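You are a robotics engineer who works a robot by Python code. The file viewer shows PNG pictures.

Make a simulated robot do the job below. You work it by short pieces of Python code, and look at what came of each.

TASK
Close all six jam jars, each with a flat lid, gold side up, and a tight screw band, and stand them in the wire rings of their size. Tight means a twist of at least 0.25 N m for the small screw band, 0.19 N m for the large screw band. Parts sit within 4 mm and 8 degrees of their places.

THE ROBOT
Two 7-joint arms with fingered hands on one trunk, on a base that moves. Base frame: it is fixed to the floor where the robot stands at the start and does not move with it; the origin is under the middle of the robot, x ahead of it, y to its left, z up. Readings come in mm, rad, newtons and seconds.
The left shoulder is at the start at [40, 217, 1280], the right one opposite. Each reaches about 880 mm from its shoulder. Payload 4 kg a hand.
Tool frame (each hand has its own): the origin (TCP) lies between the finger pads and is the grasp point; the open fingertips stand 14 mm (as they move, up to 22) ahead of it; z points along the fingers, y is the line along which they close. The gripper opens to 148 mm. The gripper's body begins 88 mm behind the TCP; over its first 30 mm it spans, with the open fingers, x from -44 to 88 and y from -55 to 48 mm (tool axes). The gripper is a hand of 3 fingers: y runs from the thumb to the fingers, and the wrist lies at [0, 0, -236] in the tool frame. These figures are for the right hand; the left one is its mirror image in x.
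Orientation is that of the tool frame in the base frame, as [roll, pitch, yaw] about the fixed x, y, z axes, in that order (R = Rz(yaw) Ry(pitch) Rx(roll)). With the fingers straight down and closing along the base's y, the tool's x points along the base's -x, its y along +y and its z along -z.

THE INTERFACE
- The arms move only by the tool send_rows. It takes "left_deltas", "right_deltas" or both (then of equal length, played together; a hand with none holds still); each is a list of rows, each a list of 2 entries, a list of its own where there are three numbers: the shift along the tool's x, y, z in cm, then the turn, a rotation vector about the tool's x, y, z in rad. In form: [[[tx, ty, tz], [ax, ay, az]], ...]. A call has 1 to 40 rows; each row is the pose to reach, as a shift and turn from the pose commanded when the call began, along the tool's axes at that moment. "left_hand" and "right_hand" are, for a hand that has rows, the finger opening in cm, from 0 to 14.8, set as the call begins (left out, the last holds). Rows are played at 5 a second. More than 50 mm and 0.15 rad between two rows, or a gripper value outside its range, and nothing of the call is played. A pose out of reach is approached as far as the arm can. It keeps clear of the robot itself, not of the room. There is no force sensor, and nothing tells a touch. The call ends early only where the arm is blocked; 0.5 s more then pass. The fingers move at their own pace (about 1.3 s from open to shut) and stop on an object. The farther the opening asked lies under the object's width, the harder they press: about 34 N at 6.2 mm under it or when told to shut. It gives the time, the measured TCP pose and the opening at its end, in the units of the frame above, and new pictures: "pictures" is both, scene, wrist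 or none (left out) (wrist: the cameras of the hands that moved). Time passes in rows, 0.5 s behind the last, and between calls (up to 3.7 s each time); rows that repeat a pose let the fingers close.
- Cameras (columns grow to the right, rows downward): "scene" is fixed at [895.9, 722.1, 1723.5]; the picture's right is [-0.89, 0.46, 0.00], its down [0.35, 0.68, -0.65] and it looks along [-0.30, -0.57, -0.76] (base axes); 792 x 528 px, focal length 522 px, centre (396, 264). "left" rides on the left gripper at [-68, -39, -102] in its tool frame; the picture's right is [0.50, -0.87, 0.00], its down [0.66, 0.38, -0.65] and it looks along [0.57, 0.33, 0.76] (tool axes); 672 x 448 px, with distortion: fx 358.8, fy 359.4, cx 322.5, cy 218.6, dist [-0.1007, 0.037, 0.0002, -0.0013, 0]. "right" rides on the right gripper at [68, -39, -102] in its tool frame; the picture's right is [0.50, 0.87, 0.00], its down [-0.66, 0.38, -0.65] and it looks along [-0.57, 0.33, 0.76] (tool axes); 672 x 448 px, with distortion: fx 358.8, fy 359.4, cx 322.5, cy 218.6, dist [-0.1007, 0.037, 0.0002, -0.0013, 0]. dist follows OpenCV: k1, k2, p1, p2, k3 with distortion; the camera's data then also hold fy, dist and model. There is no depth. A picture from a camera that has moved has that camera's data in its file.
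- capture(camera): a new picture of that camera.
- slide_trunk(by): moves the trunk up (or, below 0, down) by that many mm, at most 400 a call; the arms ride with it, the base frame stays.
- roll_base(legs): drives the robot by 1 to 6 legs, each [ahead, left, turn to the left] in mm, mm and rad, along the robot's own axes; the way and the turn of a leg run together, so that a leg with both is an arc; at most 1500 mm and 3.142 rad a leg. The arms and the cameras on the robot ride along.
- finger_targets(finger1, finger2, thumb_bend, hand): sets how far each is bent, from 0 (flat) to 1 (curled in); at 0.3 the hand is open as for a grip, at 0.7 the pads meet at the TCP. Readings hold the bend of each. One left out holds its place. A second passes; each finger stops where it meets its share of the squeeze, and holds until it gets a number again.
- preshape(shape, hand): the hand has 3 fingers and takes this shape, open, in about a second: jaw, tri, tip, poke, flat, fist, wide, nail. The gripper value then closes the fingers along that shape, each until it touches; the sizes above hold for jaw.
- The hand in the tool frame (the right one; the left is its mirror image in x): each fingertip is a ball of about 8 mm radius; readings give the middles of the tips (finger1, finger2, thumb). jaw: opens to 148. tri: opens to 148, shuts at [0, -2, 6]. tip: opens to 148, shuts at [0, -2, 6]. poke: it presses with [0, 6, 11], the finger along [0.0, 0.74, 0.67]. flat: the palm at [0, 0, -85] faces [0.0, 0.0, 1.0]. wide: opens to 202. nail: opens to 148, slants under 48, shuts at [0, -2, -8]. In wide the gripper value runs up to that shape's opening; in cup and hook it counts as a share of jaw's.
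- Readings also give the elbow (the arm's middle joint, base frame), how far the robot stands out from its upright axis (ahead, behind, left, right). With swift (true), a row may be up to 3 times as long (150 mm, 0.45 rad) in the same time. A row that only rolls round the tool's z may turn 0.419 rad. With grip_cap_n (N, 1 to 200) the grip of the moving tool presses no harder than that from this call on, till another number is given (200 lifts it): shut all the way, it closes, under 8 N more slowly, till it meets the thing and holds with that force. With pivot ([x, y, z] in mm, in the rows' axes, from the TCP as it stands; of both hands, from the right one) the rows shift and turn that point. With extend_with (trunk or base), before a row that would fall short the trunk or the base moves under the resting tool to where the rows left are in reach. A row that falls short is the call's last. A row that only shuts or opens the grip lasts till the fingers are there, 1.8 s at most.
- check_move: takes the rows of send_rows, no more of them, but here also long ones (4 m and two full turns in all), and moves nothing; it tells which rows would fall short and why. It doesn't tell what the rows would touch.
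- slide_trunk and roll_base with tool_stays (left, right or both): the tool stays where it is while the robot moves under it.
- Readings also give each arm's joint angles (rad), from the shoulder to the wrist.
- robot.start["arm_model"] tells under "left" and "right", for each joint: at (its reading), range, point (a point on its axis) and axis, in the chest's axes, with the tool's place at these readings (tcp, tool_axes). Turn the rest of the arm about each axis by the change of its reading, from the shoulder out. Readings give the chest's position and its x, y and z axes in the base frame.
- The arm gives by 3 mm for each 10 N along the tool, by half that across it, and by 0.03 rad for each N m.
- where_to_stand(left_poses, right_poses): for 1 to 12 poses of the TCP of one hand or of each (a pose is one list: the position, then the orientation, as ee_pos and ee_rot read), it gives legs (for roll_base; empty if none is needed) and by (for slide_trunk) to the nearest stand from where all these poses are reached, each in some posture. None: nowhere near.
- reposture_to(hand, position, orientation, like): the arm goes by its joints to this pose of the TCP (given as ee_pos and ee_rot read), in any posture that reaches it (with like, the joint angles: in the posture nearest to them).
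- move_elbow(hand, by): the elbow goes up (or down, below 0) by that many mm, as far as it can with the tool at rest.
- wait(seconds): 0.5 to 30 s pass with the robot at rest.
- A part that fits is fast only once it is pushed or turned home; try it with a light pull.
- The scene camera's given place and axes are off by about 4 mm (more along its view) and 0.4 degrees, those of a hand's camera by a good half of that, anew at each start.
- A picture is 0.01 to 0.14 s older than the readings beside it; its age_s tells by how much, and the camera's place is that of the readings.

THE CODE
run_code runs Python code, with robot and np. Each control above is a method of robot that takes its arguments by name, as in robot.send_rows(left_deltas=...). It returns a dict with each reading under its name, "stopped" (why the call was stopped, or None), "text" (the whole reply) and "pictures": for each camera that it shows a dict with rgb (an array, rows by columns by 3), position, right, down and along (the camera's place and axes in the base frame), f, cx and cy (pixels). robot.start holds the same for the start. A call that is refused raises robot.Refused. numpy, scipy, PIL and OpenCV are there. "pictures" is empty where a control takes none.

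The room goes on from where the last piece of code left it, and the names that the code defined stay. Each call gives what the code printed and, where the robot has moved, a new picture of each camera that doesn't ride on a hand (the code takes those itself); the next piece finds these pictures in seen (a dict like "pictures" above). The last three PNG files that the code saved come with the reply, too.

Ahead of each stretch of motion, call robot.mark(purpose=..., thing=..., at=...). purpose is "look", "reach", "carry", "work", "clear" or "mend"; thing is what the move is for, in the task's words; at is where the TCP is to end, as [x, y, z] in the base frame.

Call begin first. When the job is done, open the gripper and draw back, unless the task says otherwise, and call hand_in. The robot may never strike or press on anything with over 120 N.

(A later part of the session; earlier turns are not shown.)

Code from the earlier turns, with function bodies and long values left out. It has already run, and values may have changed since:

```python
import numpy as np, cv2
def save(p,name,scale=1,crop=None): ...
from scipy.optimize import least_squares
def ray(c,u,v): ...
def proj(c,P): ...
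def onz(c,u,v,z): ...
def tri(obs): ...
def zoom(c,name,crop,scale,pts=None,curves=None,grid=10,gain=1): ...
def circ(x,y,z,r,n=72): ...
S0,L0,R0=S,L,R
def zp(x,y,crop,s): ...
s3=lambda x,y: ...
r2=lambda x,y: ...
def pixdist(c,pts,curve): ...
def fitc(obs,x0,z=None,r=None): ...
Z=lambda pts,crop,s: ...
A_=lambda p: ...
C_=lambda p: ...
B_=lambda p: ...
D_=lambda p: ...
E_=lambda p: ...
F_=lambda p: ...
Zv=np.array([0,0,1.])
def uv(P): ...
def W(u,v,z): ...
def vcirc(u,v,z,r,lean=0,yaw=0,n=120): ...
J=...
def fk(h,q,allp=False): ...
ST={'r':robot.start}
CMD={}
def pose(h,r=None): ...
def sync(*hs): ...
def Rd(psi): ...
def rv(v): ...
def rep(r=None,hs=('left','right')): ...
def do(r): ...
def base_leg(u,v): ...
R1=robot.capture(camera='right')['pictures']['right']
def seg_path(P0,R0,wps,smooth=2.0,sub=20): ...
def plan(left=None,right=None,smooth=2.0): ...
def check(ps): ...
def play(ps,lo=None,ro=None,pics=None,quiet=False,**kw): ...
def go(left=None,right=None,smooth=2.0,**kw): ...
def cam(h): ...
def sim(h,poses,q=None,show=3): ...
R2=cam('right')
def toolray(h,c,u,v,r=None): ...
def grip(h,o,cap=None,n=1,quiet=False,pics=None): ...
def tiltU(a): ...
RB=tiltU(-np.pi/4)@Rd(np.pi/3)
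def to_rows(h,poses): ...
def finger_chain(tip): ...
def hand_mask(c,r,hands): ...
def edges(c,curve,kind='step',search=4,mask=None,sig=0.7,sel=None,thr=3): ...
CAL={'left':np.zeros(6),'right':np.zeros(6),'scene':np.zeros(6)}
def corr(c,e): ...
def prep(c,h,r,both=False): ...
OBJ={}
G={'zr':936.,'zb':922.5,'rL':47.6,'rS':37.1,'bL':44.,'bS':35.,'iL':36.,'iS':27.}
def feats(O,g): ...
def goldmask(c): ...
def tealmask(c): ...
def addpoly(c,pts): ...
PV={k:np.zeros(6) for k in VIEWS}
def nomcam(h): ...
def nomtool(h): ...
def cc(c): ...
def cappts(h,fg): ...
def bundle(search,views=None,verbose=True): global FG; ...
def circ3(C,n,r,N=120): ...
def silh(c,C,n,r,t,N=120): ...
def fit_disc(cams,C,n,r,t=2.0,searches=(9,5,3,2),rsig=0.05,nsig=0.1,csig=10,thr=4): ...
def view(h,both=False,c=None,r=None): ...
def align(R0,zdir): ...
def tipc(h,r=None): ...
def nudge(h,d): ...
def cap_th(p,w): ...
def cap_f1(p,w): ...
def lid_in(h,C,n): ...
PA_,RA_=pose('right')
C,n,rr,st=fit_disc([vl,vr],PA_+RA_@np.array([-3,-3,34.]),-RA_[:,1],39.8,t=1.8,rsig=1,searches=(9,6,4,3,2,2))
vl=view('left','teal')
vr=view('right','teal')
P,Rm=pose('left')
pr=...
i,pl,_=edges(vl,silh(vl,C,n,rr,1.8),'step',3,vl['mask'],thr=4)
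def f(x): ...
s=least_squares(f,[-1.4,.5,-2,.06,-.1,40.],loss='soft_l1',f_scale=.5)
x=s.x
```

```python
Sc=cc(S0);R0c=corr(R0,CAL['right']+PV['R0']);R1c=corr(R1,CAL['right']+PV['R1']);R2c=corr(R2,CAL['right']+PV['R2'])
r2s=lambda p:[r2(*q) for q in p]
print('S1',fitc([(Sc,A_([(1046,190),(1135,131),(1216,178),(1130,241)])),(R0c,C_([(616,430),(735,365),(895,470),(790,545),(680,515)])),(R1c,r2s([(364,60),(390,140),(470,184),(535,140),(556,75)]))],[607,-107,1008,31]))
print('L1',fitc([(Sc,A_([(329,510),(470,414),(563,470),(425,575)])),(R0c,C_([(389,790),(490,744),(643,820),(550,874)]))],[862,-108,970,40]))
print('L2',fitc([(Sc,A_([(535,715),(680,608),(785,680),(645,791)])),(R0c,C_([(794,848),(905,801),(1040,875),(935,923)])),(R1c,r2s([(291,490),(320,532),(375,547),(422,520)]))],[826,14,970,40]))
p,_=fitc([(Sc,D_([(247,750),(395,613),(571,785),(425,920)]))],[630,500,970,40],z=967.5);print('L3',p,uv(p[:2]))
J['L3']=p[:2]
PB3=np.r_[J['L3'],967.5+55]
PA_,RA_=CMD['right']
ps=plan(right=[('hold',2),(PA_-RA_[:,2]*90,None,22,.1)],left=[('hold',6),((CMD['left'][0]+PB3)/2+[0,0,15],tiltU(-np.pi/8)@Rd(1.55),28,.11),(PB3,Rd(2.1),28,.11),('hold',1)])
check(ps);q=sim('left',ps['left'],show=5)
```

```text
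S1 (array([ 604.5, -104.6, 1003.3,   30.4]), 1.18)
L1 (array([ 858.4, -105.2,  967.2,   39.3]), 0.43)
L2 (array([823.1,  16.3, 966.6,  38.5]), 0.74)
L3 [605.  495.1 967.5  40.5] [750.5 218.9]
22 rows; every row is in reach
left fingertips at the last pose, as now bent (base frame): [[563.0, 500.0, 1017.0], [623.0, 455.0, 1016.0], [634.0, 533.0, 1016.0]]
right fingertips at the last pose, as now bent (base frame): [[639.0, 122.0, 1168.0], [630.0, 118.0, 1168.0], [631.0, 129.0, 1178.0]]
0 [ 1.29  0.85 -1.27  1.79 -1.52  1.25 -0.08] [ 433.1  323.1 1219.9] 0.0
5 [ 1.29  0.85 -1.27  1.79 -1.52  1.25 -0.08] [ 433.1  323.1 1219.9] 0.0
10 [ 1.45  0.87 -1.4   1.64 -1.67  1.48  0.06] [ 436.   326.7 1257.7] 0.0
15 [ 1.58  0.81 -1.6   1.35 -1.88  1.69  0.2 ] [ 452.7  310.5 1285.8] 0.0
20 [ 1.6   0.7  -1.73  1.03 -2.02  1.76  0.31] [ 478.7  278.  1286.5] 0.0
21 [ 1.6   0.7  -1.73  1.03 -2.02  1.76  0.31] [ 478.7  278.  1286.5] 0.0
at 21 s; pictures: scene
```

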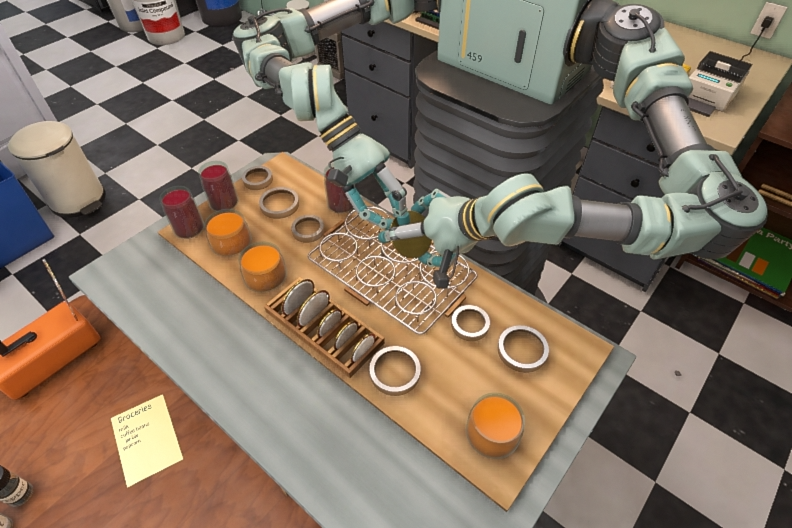

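```python
robot.mark(purpose='clear',thing='large flat lid',at=list(PA_-RA_[:,2]*90))
go(right=[('hold',1.5),(PA_-RA_[:,2]*90,None,22,.1)],ro=26)
rep(hs=['left']);print(tipc('left'))
vl=view('left','teal');P,Rm=pose('left')
C,n,rr,st=fit_disc([vl],P+Rm@x[:3],Rm@np.array([x[3],x[4],-1]),39.8,t=1.8,searches=(9,6,4,3,2,2),nsig=.3);print(st,lid_in('left',C,n))
zoom(vl,'b.png',(150,40,500,320),3.5,curves=[silh(vl,C,n,rr,1.8)],pts=[P+Rm@np.array(t) for t in ST['r']['left_fingertips']])
```

```text
t 24.7 stopped None chest z 1282.7
  right uvz [ 630.1 -139.1 1173.4] z-axis [-0.001  0.707 -0.707] psi 3.140 open 26.5  err(uvz) [-1.5  0.3 -0.5] rot(tool) [-0.001  -0.0028 -0.0014]
     q [1.494, 0.585, -1.257, 1.796, -1.656, 1.314, -0.763] elbow [ 502.  -542.4 1268.8] tips [[18.1, 10.5, 5.7], [-17.5, 10.1, 5.6], [-0.5, -20.9, 6.0]]
t 24.7 stopped None chest z 1282.7
  left uvz [ 627.2  -47.4 1089.7] z-axis [-0.008 -0.734 -0.679] psi 1.193 open 76.0  err(uvz) [ 0.1  1.1 -1.7] rot(tool) [-0.0053 -0.0013 -0.0008]
     q [1.299, 0.859, -1.267, 1.815, -1.529, 1.253, -0.066] elbow [ 431.3  324.3 1221.4] tips [[-40.1, 23.3, 5.2], [39.5, 21.9, 6.1], [-0.1, -47.8, 6.0]]
(array([-0.7, -1.3]), 46.5, 5.8)
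[(41, 0.69)] (array([-1.7, -1.9,  2.4]), array([-0.005, -0.043, -0.999]))
at 25 s; pictures: scene, b.png
```

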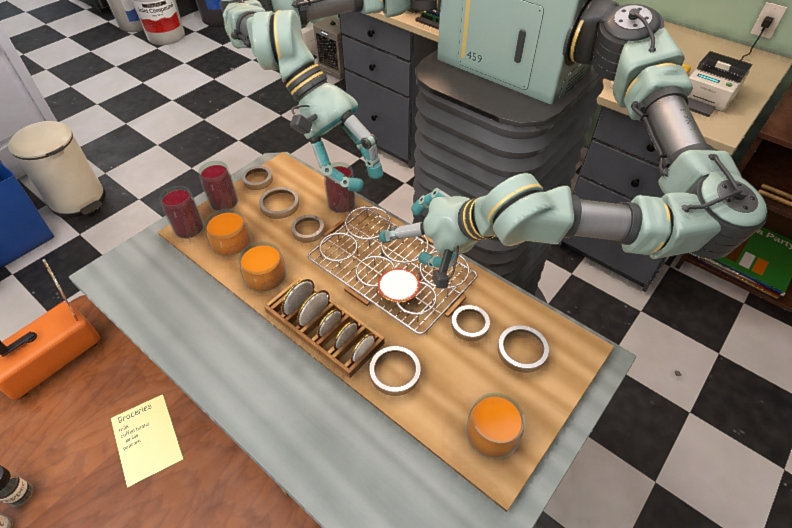

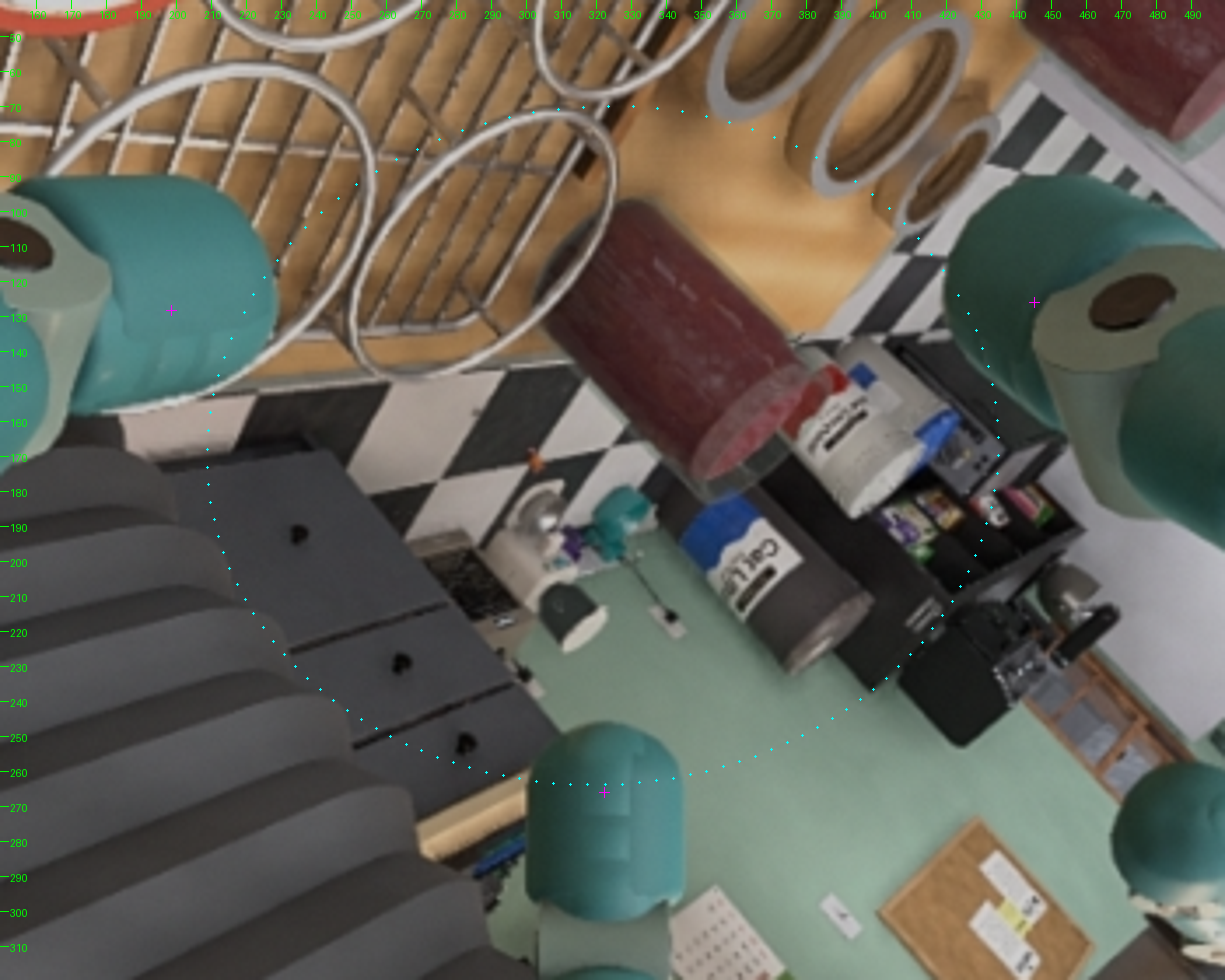

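```python
vs=view('scene'); vr=view('right','teal')
zoom(vs,'a.png',(345,235,465,340),10,grid=10)
save(vr,'r.png',2); save(vl,'l.png',2)
```

```text
at 25 s; pictures: a.png, r.png, l.png
```

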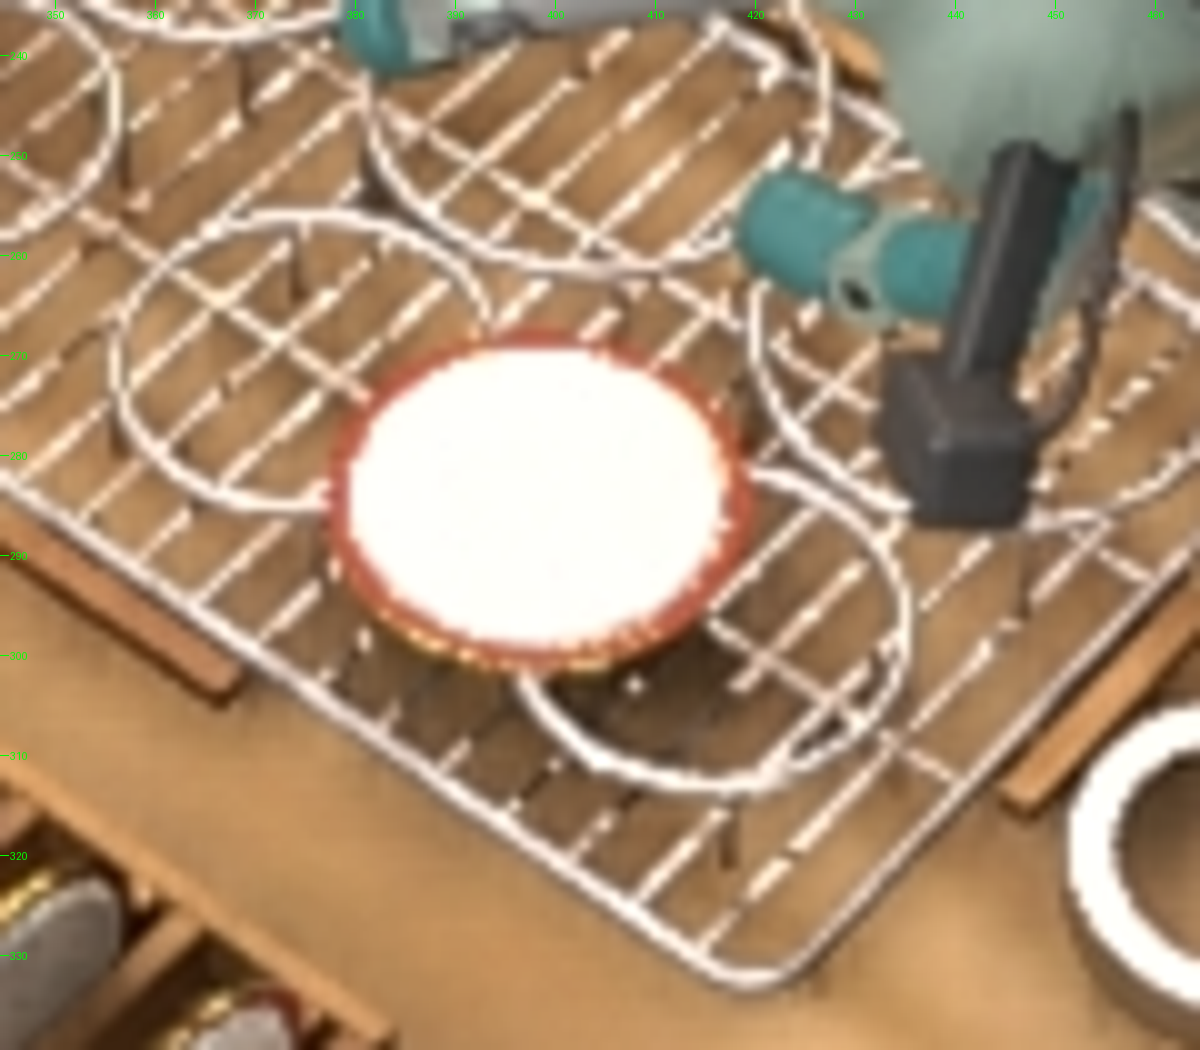

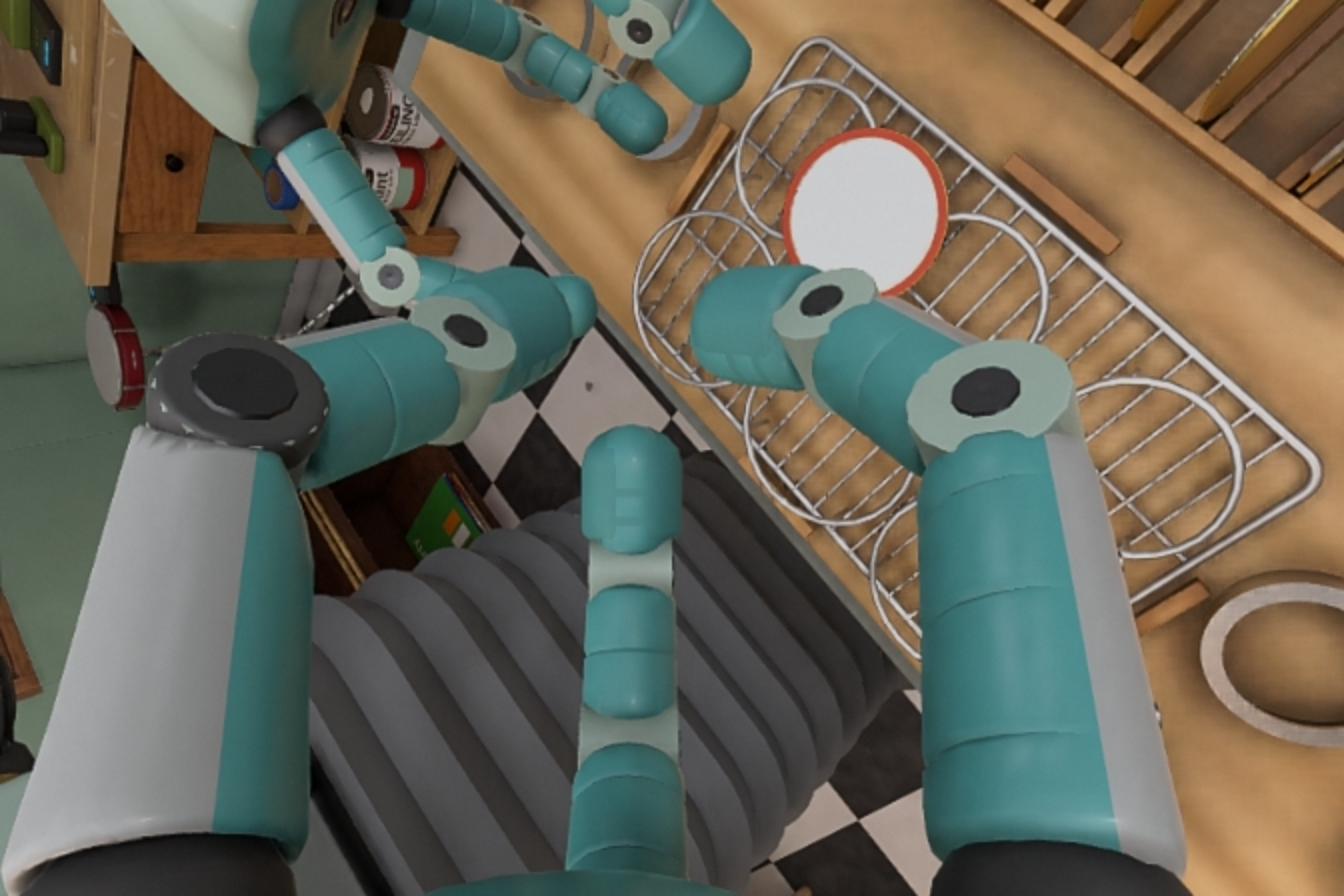

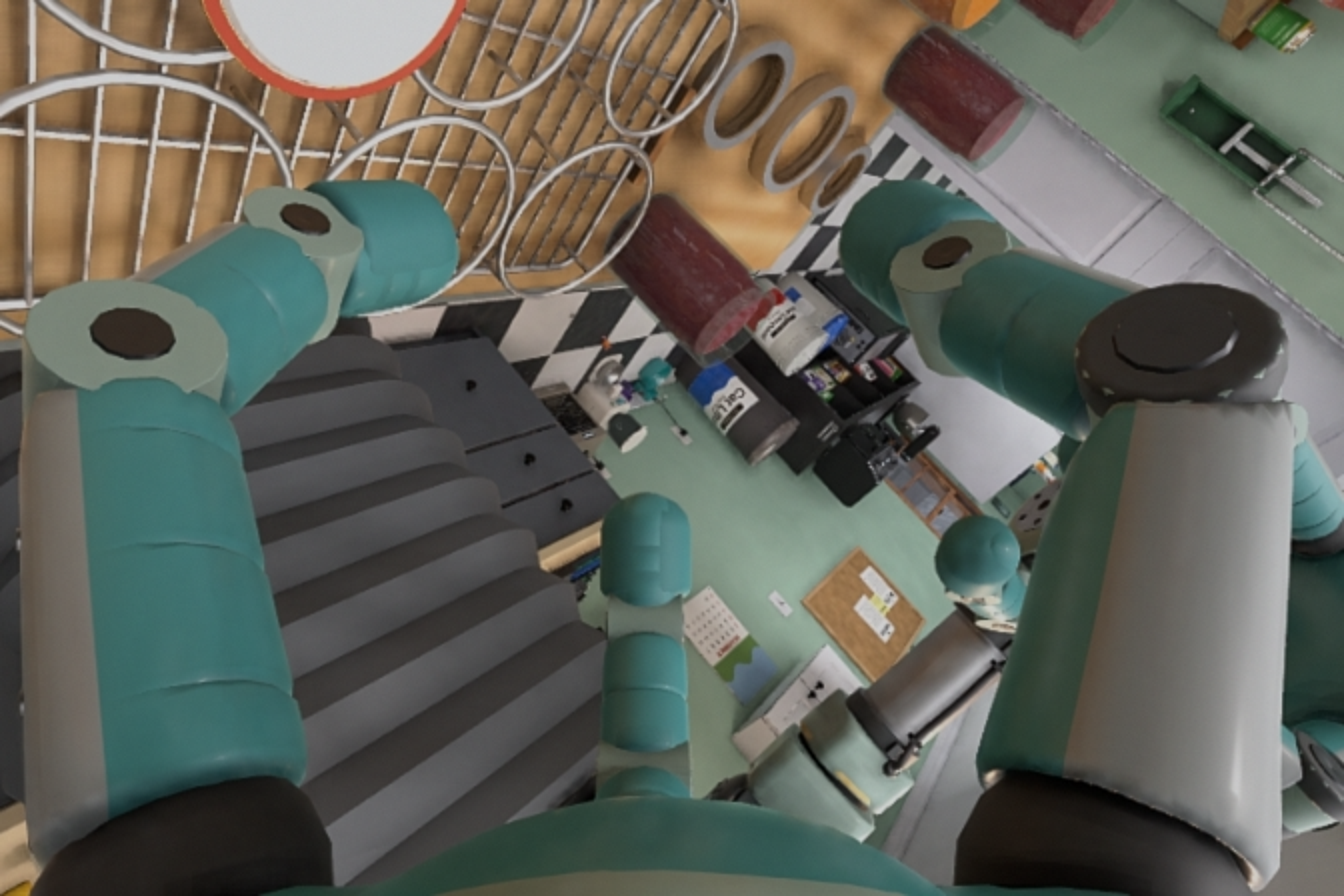

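```python
vs['mask']=vs['mask']*0
p0=onz(vs,398.3,284.3,939.5)
C,n,rr,st=fit_disc([vs,vr,vl],p0,Zv,39.8,t=1.8,rsig=1,searches=(4,3,2,2),nsig=.05);print(uv(C),n,rr,st)
FALL=C.copy()
zoom(vr,'a.png',(370,40,500,170),7,curves=[silh(vr,C,n,rr,1.8)])
wires=np.concatenate([circ(*OBJ[k],G['zr'],G[k[:2]],200) for k in OBJ if k[0]=='r'])
for psi in np.arange(-60,61,10):
    Rm=Rd(np.radians(psi)); m=[]
    for e in ([.866,.5,0],[-.866,.5,0],[0,-1,0]):
        m.append(min(np.linalg.norm(wires-(C+Rm@np.array(e)*r_),axis=1).min() for r_ in (44,48,54)))
    print(psi,np.round(m,1))
```

```text
[629.6 -71.4 939. ] [-0.08289505  0.00478637  0.99654679] 38.217173573025455 [(95, 1.0), (81, 0.3), (49, 0.19)]
-60 [23.6 14.4  5.1]
-50 [19.3 21.6  5.4]
-40 [13.  26.3  4.1]
-30 [ 6.2 21.1  5. ]
-20 [ 2.9 15.4 11.9]
-10 [ 2.6  9.5 18.1]
0 [ 3.   3.7 21.7]
10 [ 3.2  3.  20.7]
20 [ 2.6  6.1 15.7]
30 [ 6.6 12.9  8.9]
40 [13.2 19.2  2.5]
50 [ 7.8 23.5  7.1]
60 [ 5.1 23.6 14.4]
at 25 s; pictures: a.png
```

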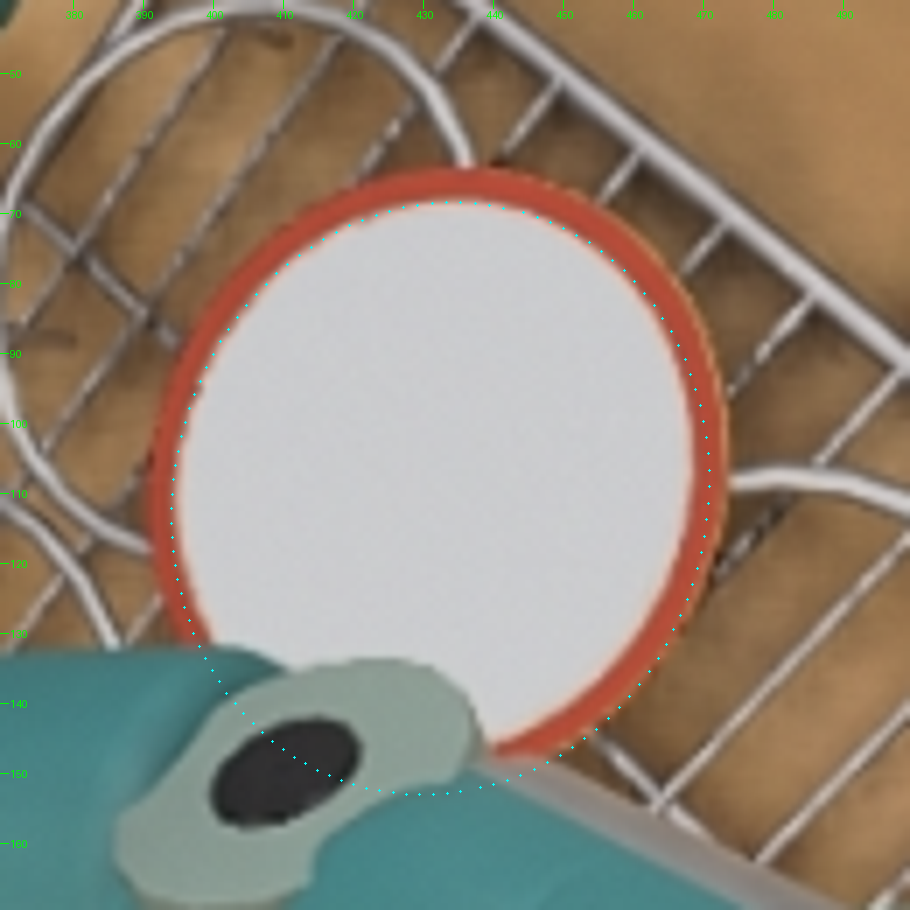

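```python
p0,_=tri([(vs,398.3,284.0),(vr,431.5,108.5)]);print(uv(p0))
C,n,rr,st=fit_disc([vs,vr,vl],p0,Zv,35.3,t=0.1,rsig=1,searches=(2.5,2,2),nsig=.05);print(uv(C),n,rr,st)
FALL=C.copy()
zoom(vr,'a.png',(370,40,500,170),7,curves=[circ3(C,n,rr),circ3(C-Zv*.7,n,40)])
zoom(vl,'b.png',(80,0,260,80),7,curves=[circ3(C,n,rr),circ3(C-Zv*.7,n,40)])
for psi in np.arange(-60,61,5):
    Rm=Rd(np.radians(psi)); m=[]
    for e in ([.866,.5,0],[-.866,.5,0],[0,-1,0]):
        m.append([np.linalg.norm(wires-(C-Zv+Rm@np.array(e)*r_),axis=1).min() for r_ in (44,48,53)])
    print(psi,np.round(m,0).tolist())
```

```text
[633.  -71.3 941.2]
[632.4 -70.3 941.7] [-0.01030032 -0.02111918  0.9997239 ] 35.28739421248094 [(120, 0.46), (97, 0.12), (47, 0.11)]
-60 [[33.0, 29.0, 24.0], [17.0, 19.0, 20.0], [18.0, 14.0, 9.0]]
-55 [[31.0, 28.0, 23.0], [21.0, 22.0, 25.0], [14.0, 14.0, 9.0]]
-50 [[28.0, 26.0, 21.0], [25.0, 26.0, 29.0], [10.0, 11.0, 10.0]]
-45 [[25.0, 23.0, 19.0], [28.0, 30.0, 32.0], [7.0, 7.0, 8.0]]
-40 [[21.0, 19.0, 16.0], [27.0, 31.0, 35.0], [5.0, 5.0, 5.0]]
-35 [[18.0, 16.0, 13.0], [25.0, 28.0, 32.0], [5.0, 5.0, 5.0]]
-30 [[15.0, 13.0, 10.0], [23.0, 25.0, 29.0], [7.0, 8.0, 8.0]]
-25 [[11.0, 10.0, 7.0], [20.0, 23.0, 27.0], [10.0, 11.0, 12.0]]
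-20 [[8.0, 7.0, 5.0], [17.0, 20.0, 24.0], [13.0, 15.0, 16.0]]
-15 [[6.0, 4.0, 4.0], [14.0, 17.0, 21.0], [16.0, 19.0, 21.0]]
-10 [[4.0, 5.0, 5.0], [12.0, 14.0, 17.0], [19.0, 22.0, 25.0]]
-5 [[5.0, 7.0, 4.0], [9.0, 11.0, 14.0], [21.0, 24.0, 28.0]]
0 [[7.0, 6.0, 4.0], [6.0, 8.0, 11.0], [21.0, 25.0, 30.0]]
5 [[9.0, 5.0, 4.0], [4.0, 6.0, 8.0], [21.0, 24.0, 29.0]]
10 [[9.0, 6.0, 4.0], [5.0, 4.0, 5.0], [19.0, 22.0, 25.0]]
15 [[9.0, 6.0, 4.0], [7.0, 5.0, 4.0], [16.0, 19.0, 21.0]]
20 [[11.0, 8.0, 5.0], [9.0, 8.0, 5.0], [14.0, 15.0, 17.0]]
25 [[12.0, 9.0, 6.0], [13.0, 11.0, 8.0], [10.0, 11.0, 12.0]]
30 [[15.0, 12.0, 9.0], [16.0, 14.0, 11.0], [7.0, 8.0, 8.0]]
35 [[17.0, 15.0, 12.0], [19.0, 17.0, 14.0], [5.0, 5.0, 5.0]]
40 [[20.0, 18.0, 16.0], [23.0, 21.0, 17.0], [5.0, 5.0, 5.0]]
45 [[21.0, 18.0, 14.0], [26.0, 24.0, 20.0], [7.0, 7.0, 8.0]]
50 [[20.0, 16.0, 12.0], [29.0, 27.0, 22.0], [10.0, 11.0, 12.0]]
55 [[18.0, 15.0, 10.0], [32.0, 28.0, 24.0], [14.0, 15.0, 16.0]]
60 [[18.0, 14.0, 9.0], [33.0, 29.0, 24.0], [17.0, 19.0, 20.0]]
at 25 s; pictures: a.png, b.png
```

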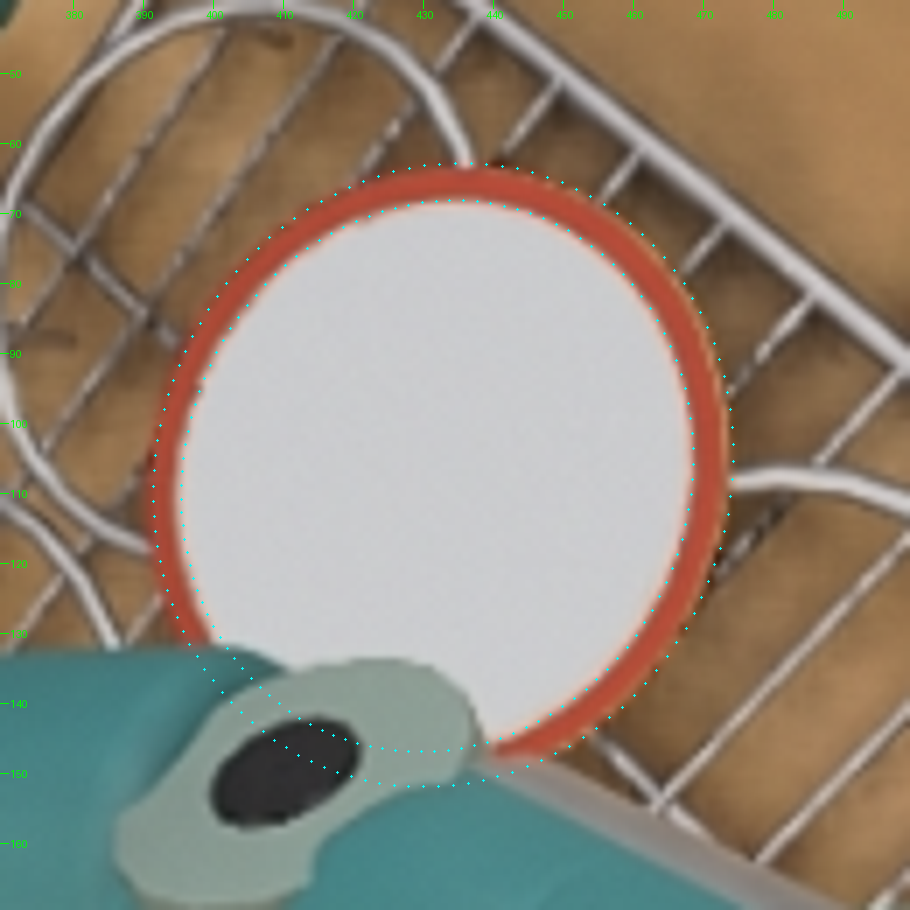

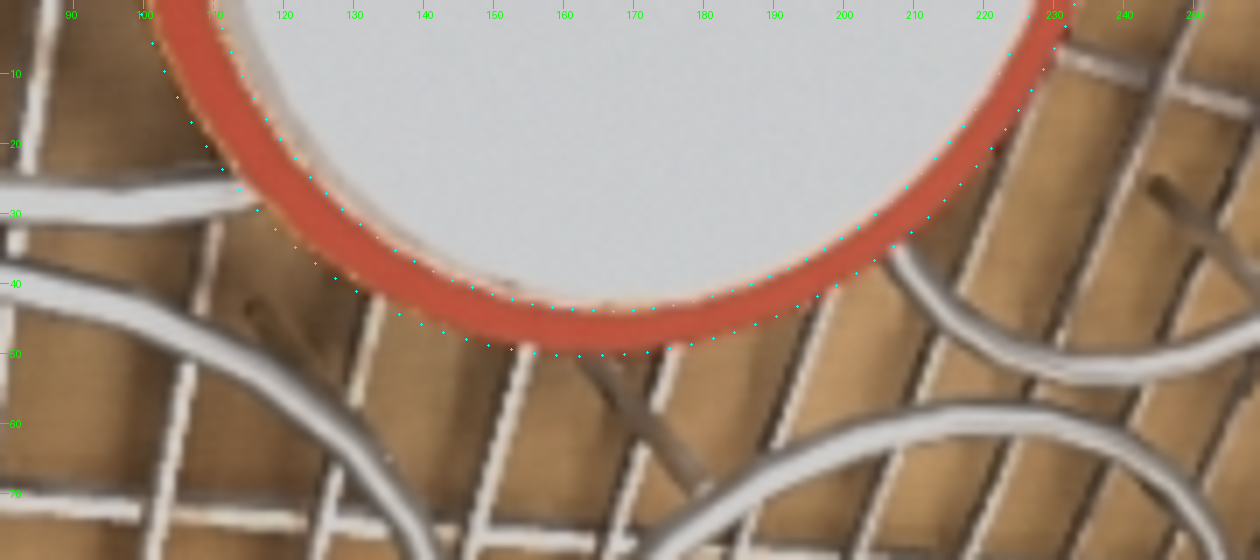

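```python
FALL[2]=939.4
sync('left')
PL,RL=CMD['left']
Rf=Rd(np.radians(172)); Pf=FALL+[0,0,6]
# waiting pose of the left hand for the turn-over
RLw=tiltU(-np.pi/2+0.35)@Rd(np.pi/3)
ps=plan(left=[(W(620,110,1160),RLw,35,.1)],right=[('hold',2),(Pf+[0,0,110],Rf,30,.1),(Pf+[0,0,35],Rf,25,.1),('hold',1)])
check(ps);sim('left',ps['left'],show=5);sim('right',ps['right'],show=5)
```

```text
16 rows; every row is in reach
left fingertips at the last pose, as now bent (base frame): [[523.0, 352.0, 1116.0], [497.0, 315.0, 1180.0], [570.0, 346.0, 1181.0]]
right fingertips at the last pose, as now bent (base frame): [[630.0, 177.0, 975.0], [595.0, 169.0, 974.0], [604.0, 203.0, 974.0]]
0 [ 1.28  0.88 -1.26  1.78 -1.49  1.26 -0.13] [ 426.8  328.5 1219.4] 0.001
5 [ 1.14  1.13 -1.07  1.52 -1.06  1.55 -0.76] [ 349.   384.4 1220.6] 0.0
10 [ 1.13  1.13 -1.06  1.49 -1.04  1.57 -0.79] [ 346.5  385.8 1221. ] 0.001
15 [ 1.13  1.13 -1.06  1.49 -1.04  1.57 -0.79] [ 346.5  385.8 1221. ] 0.001
15 [ 1.13  1.13 -1.06  1.49 -1.04  1.57 -0.79] [ 346.5  385.8 1221. ] 0.001
0 [ 1.49  0.58 -1.26  1.77 -1.65  1.31 -0.78] [ 502.4 -542.8 1265.9] 0.0
5 [ 1.61  0.4  -1.45  1.7  -1.82  1.45 -0.63] [ 528.7 -482.3 1300.5] 0.0
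10 [ 1.69  0.01 -1.74  1.39 -1.92  1.68 -0.59] [ 544.3 -340.7 1323.5] 0.0
15 [ 1.57 -0.02 -1.81  1.34 -1.99  1.6  -0.55] [ 545.4 -328.6 1277.3] 0.0
15 [ 1.57 -0.02 -1.81  1.34 -1.99  1.6  -0.55] [ 545.4 -328.6 1277.3] 0.0
at 25 s; pictures: scene
```

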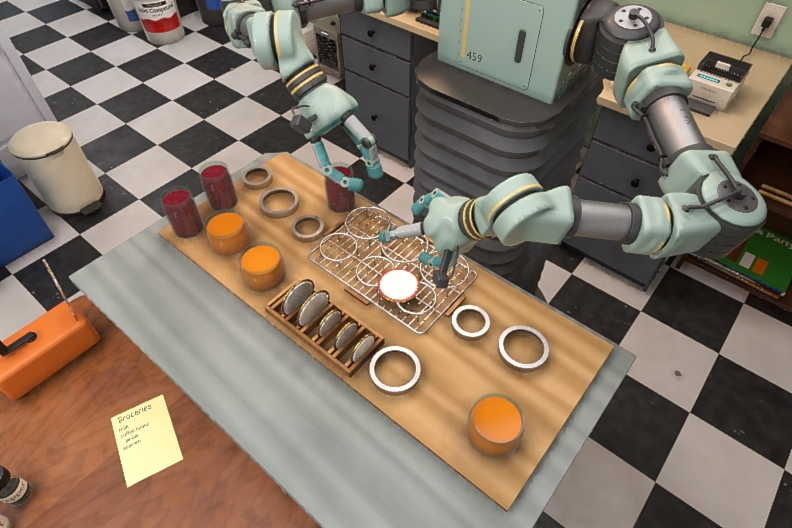

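```python
ps=plan(left=[(W(620,110,1130),RB,35,.1)],right=[('hold',2),(Pf+[0,0,110],Rf,30,.1),(Pf+[0,0,30],Rf,25,.1),('hold',1)])
robot.mark(purpose='mend',thing='fallen large flat lid',at=list(Pf))
play(ps,ro=89)
vr=view('right','teal'); P,Rm=pose('right')
C,n,rr,st=fit_disc([vr],FALL+[0,0,2.2],Zv,35.3,t=0.1,rsig=.05,searches=(5,3,2,2),nsig=.05);print(uv(C),n,rr,st,lid_in('right',C,n))
zoom(vr,'a.png',(170,0,490,280),3.5,curves=[circ3(C,n,rr),circ3(C-Zv*2.2,n,39.6)])
```

```text
t 28.4 stopped None chest z 1282.7
  left uvz [ 619.1  109.4 1129.7] z-axis [-0.001 -0.711 -0.703] psi 1.186 open 76.0  err(uvz) [-0.9 -0.6 -0.3] rot(tool) [ 0.002   0.0058 -0.0016]
     q [1.377, 1.126, -1.241, 1.665, -1.428, 1.59, -0.506] elbow [ 359.2  382.3 1257. ] tips [[-40.1, 23.3, 5.2], [39.5, 21.9, 6.1], [-0.1, -47.8, 6.0]]
  right uvz [632.  -69.8 975.2] z-axis [ 0.004 -0.001 -1.   ] psi 3.003 open 88.0  err(uvz) [-0.5  0.5 -0.2] rot(tool) [-0.0006  0.004  -0.0006]
     q [1.578, -0.014, -1.815, 1.372, -1.991, 1.587, -0.518] elbow [ 545.3 -333.1 1278.2] tips [[45.2, 26.3, 6.1], [-44.8, 26.5, 6.2], [0.1, -51.9, 5.4]]
[632.6 -71.9 940.8] [-0.00982721  0.0018275   0.99995004] 35.299888379628634 [(120, 0.12)] (array([ 0.7,  2. , 34.4]), array([-0.005, -0.004, -1.   ]))
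at 28 s; pictures: scene, a.png
```

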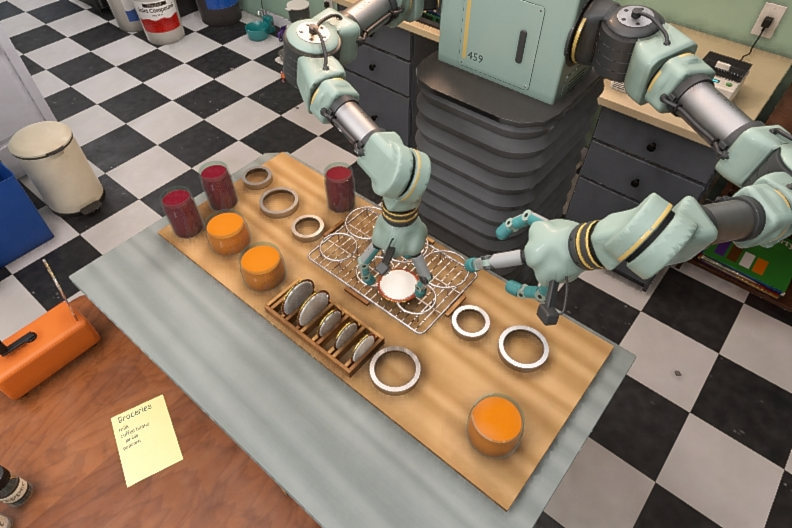

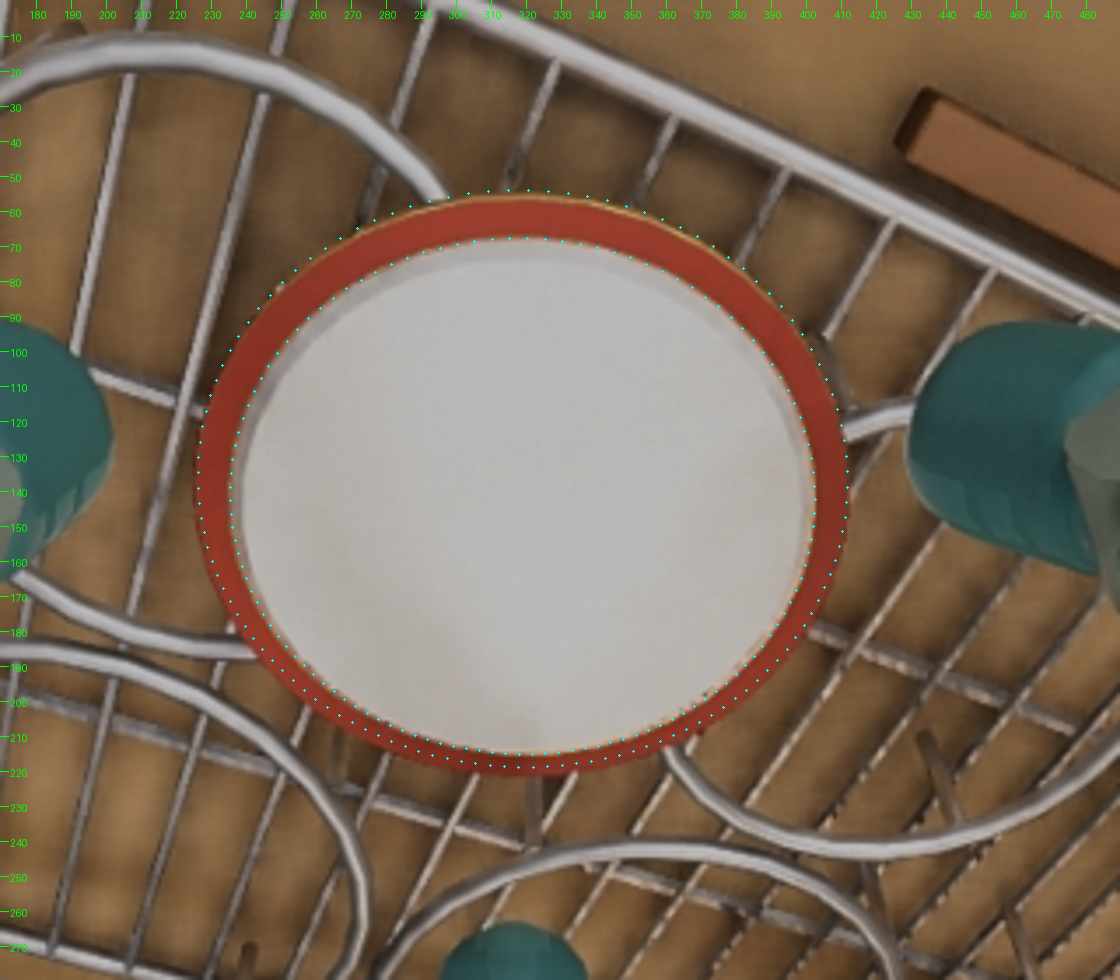

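```python
def redview(v):
    d=dict(v); im=v['_f']; d['_f']=np.repeat(np.clip((im[...,0]-1.9*im[...,1]+40)*2,0,120)[...,None],3,2); return d
for r_ in (39.5,40.):
    C,n,rr,st=fit_disc([redview(vr)],FALL+[0,0,.9],Zv,r_,t=0.1,rsig=.01,searches=(3,3,2,2),nsig=.02);print(uv(C),n,rr,st,lid_in('right',C,n))
zoom(vr,'a.png',(170,0,490,280),3.5,curves=[circ3(C,n,rr)])
```

```text
[632.2 -72.  940.6] [-0.00613086 -0.00891742  0.99994144] 39.499999174971016 [(120, 0.11)] (array([ 0.4,  2.1, 34.6]), array([-0.004,  0.008, -1.   ]))
[631.2 -72.4 938.9] [-0.00613333 -0.00894262  0.9999412 ] 39.99999151150645 [(120, 0.11)] (array([-0.5,  2.6, 36.3]), array([-0.004,  0.008, -1.   ]))
at 28 s; pictures: a.png
```

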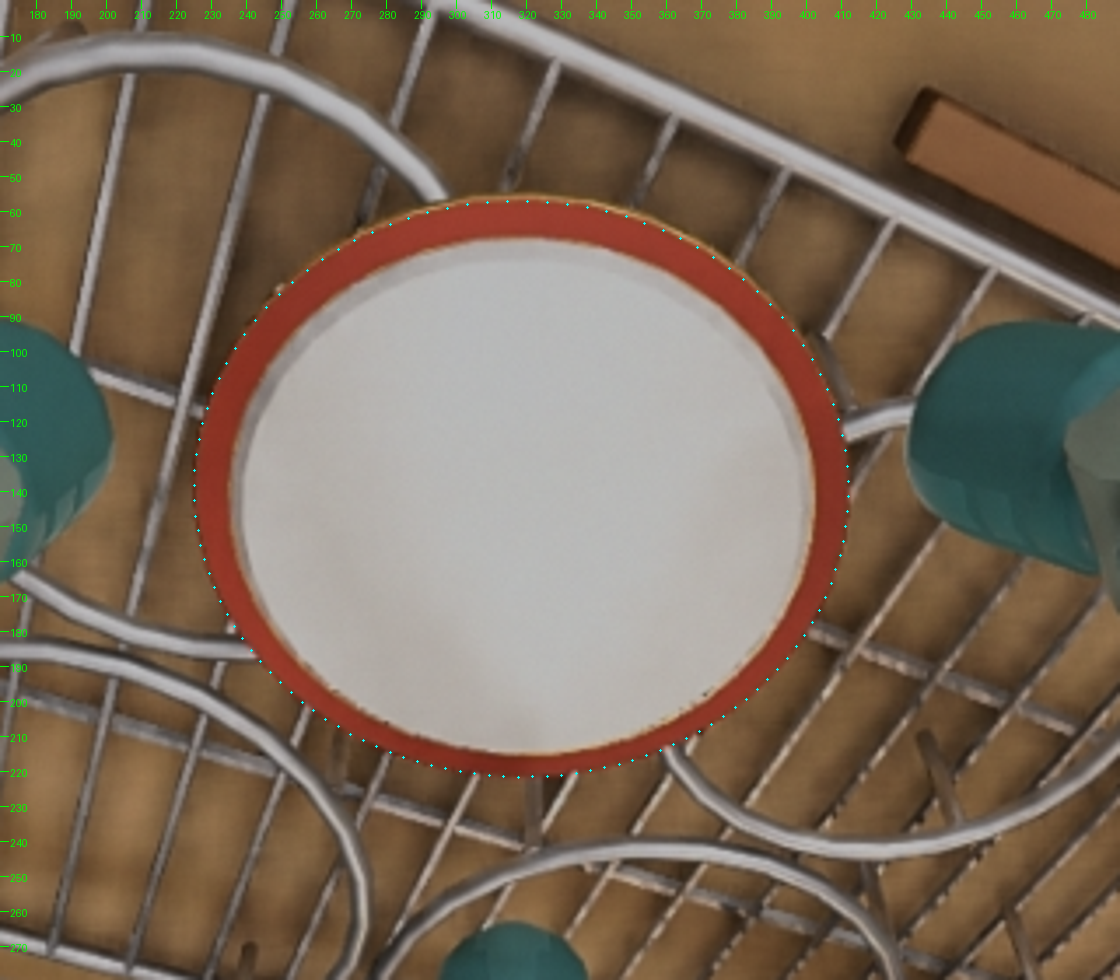

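```python
Pf=W(632.3,-72.2,944)
go(right=[(Pf,Rf,12,.1),('hold',1)])
r=grip('right',56,2); print(tipc('right'),r['right_bend'])
def heldlid(h,C=None,red=False,R_=39.6,name=None):
    v=view(h,'teal');P,Rm=pose(h)
    C=P+Rm@np.array([0,0,3.]) if C is None else C
    C,n,rr,st=fit_disc([redview(v) if red else v],C,-Rm[:,2],R_,t=0.1 if red else 1.8,rsig=.01,searches=(12,8,5,3,2,2),nsig=.2)
    print('lid in hand',lid_in(h,C,n),st)
    if name: zoom(v,name,(150,30,490,330),3,curves=[circ3(C,n,rr)],pts=[P+Rm@np.array(t) for t in ST['r'][h+'_fingertips']],grid=20)
    return C,n
C,n=heldlid('right',red=True,name='a.png')
r=do(robot.wait(seconds=1.0)); print(r['time'],tipc('right'),r['right_fingertips'])
C,n=heldlid('right',C,red=True,name='b.png')
```

```text
t 30.1 stopped None chest z 1284.5
  right uvz [632.3 -70.8 943.6] z-axis [ 0.004 -0.001 -1.   ] psi 3.003 open 88.0  err(uvz) [-0.   1.4 -0.4] rot(tool) [-0.0006  0.004  -0.0006]
     q [1.504, -0.019, -1.82, 1.339, -2.049, 1.564, -0.52] elbow [ 543.9 -331.3 1251.7] tips [[45.2, 26.3, 6.1], [-44.8, 26.5, 6.2], [0.1, -51.9, 5.4]]
t 31.2 stopped None chest z 1284.5
  right uvz [633.7 -71.8 944.1] z-axis [ 0.004 -0.001 -1.   ] psi 3.003 open 65.8  err(uvz) [1.4 0.4 0.1] rot(tool) [-0.0006  0.004  -0.0006]
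     q [1.506, -0.017, -1.82, 1.34, -2.047, 1.564, -0.52] elbow [ 544.6 -331.3 1254.9] tips [[35.2, 20.7, 5.4], [-35.5, 20.3, 5.2], [0.3, -40.0, 6.5]]
(array([-0. ,  0.6]), 40.6, 5.7) [0.52, 0.53, 0.52]
lid in hand (array([-3.2,  0.1,  3.9]), array([ 0.211, -0.168, -0.963])) [(22, 0.87)]
32.2 (array([0.9, 0. ]), 40.0, 5.7) [[35.2, 20.7, 5.4], [-34.0, 19.6, 5.1], [0.3, -40.0, 6.5]]
lid in hand (array([-10.9,   3.2,   1.6]), array([ 0.279, -0.111, -0.954])) [(74, 0.19)]
at 32 s; pictures: scene, a.png, b.png
```

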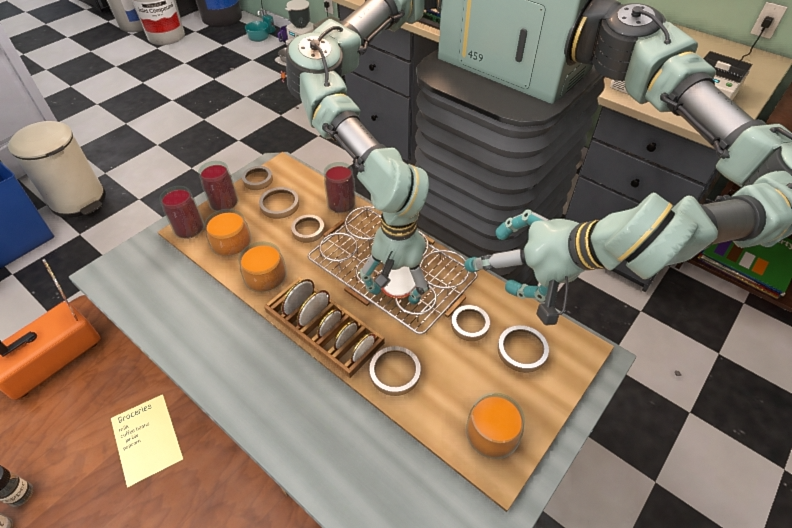

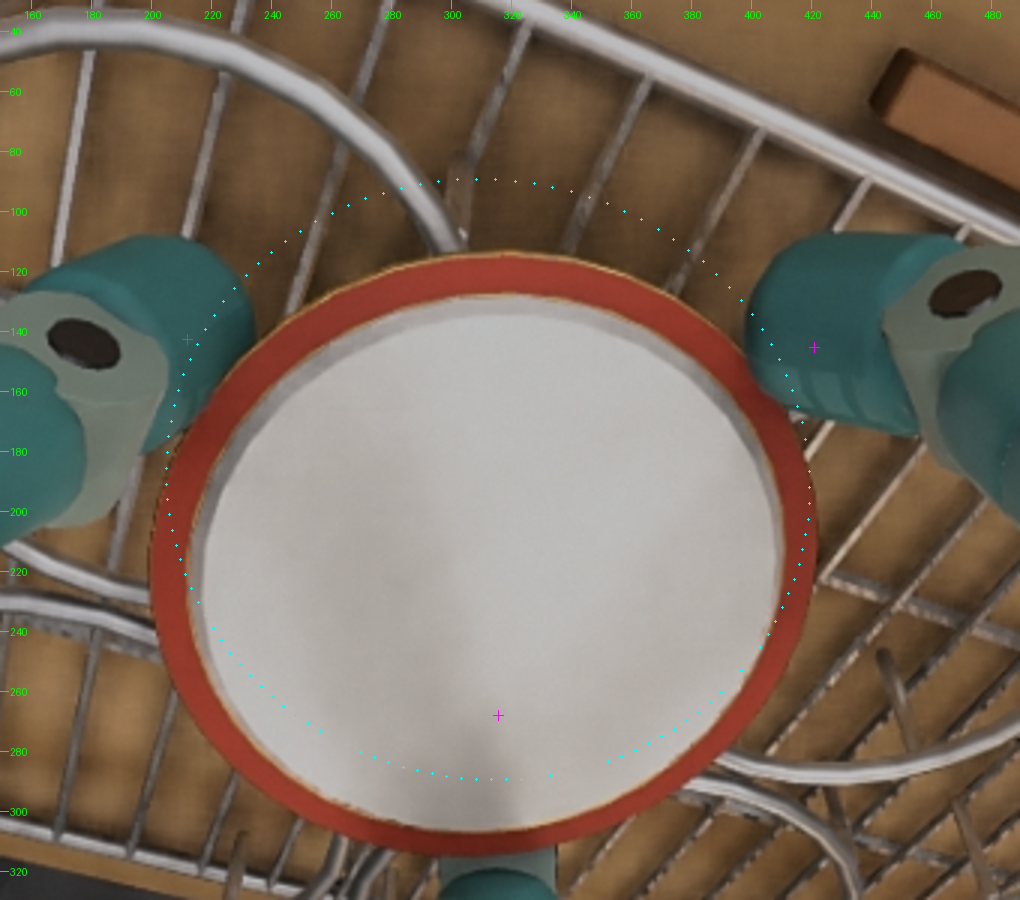

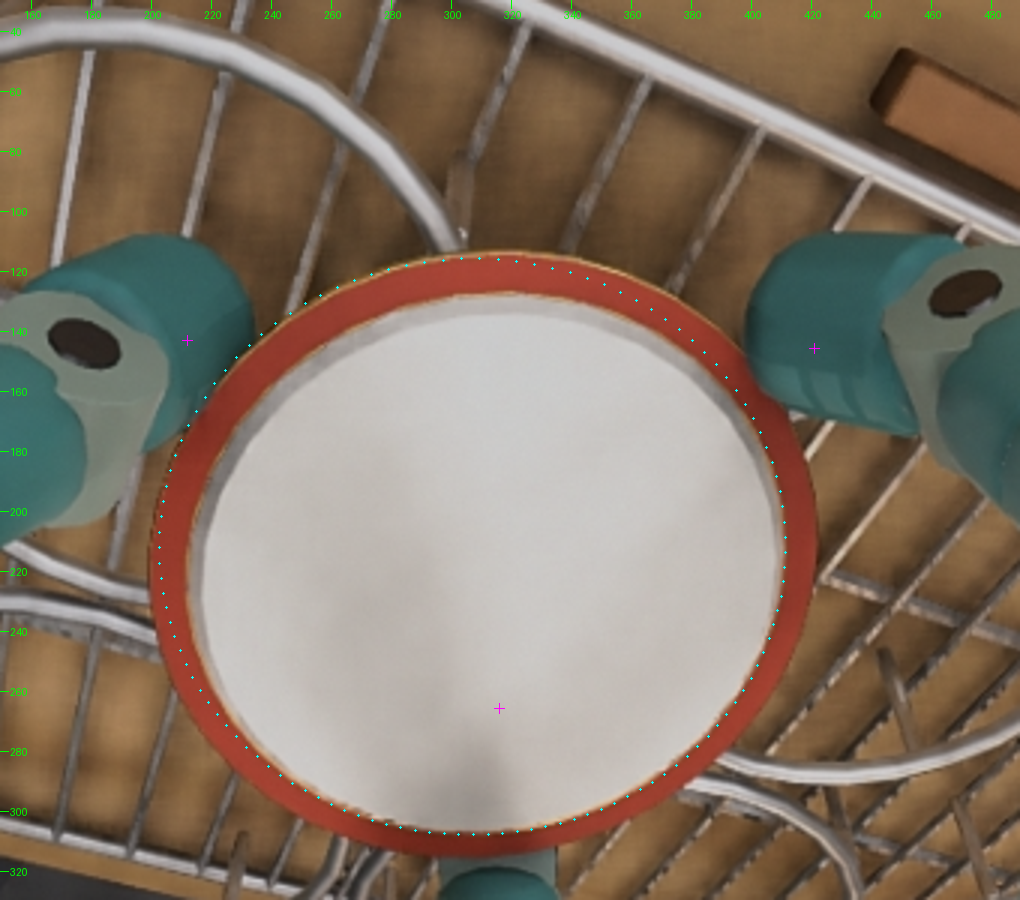

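```python
vr=view('right','teal');P,Rm=pose('right')
pts=Z([(149,560),(165,465),(215,395),(330,300),(420,264),(510,254),(610,268),(700,310),(790,420),(818,540),(800,640),(730,750),(620,828),(500,857),(380,845),(260,780),(180,680)],(150,30),3)
def f(x): return pixdist(vr,pts,circ3(P+Rm@x[:3],Rm@np.array([x[3],x[4],-1]),39.6))
s=least_squares(f,[-5,3,-4,.25,-.1]);print(np.round(s.x,2),np.round(s.fun,1))
C,n,rr,st=fit_disc([redview(vr)],P+Rm@s.x[:3],Rm@np.array([s.x[3],s.x[4],-1]),39.6,t=0.1,rsig=.01,searches=(3,2,2),nsig=.2);print(lid_in('right',C,n),st,uv(C))
def rimrel(h,C,n,R_):
    c_,n_=lid_in(h,C,n); ring=circ3(c_,n_,R_,360)
    for t in ST['r'][h+'_fingertips']:
        t=np.array(t);e=t[:2]/np.linalg.norm(t[:2]); i=np.argmax((ring[:,:2]@e)-50*np.abs(ring[:,:2]@[-e[1],e[0]]))
        print(' tip r %.1f z %.1f | rim r %.1f z %.1f'%(np.linalg.norm(t[:2]),t[2],np.linalg.norm(ring[i,:2]),ring[i,2]))
rimrel('right',C,n,39.6)
cR=corr(nomtool('right'),CAL['right'])
def capR(p):
    o,d=ray(cR,*p[0]); X=o+d*(10.9-o[0])/d[0]; a=np.round([-X[1],X[2]],1)
    o,d=ray(cR,*p[1]); nrm=np.array([.5,-.866,0]); X=o+d*(10.9-o@nrm)/(d@nrm); return a,np.round([X@[.866,.5,0],X[2]],1)
print(capR(Z([(84,343),(965,293)],(150,30),3)))
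vl=view('left','teal');save(vl,'l.png',2); vs=view('scene'); zoom(vs,'a.png',(345,235,465,340),8,grid=10,curves=[circ3(C,n,39.6)])
```

```text
[-5.69  3.4  -6.14  0.29 -0.03] [ 1.1  2.2 -1.  -1.5 -0.5 -0.2  0.7  1.3 -0.3 -0.6 -0.5 -0.1  0.9  0.7
  0.2 -1.4 -1. ]
(array([-5.9,  3.4, -6.4]), array([ 0.279, -0.006, -0.96 ])) [(110, 0.16)] [627.2 -74.4 950.4]
 tip r 40.8 z 5.4 | rim r 34.4 z 3.8
 tip r 39.2 z 5.1 | rim r 45.2 z -16.2
 tip r 40.0 z 6.5 | rim r 35.7 z -4.5
(array([ 47.4, -17.4]), array([ 54.6, -14.3]))
at 32 s; pictures: l.png, a.png
```

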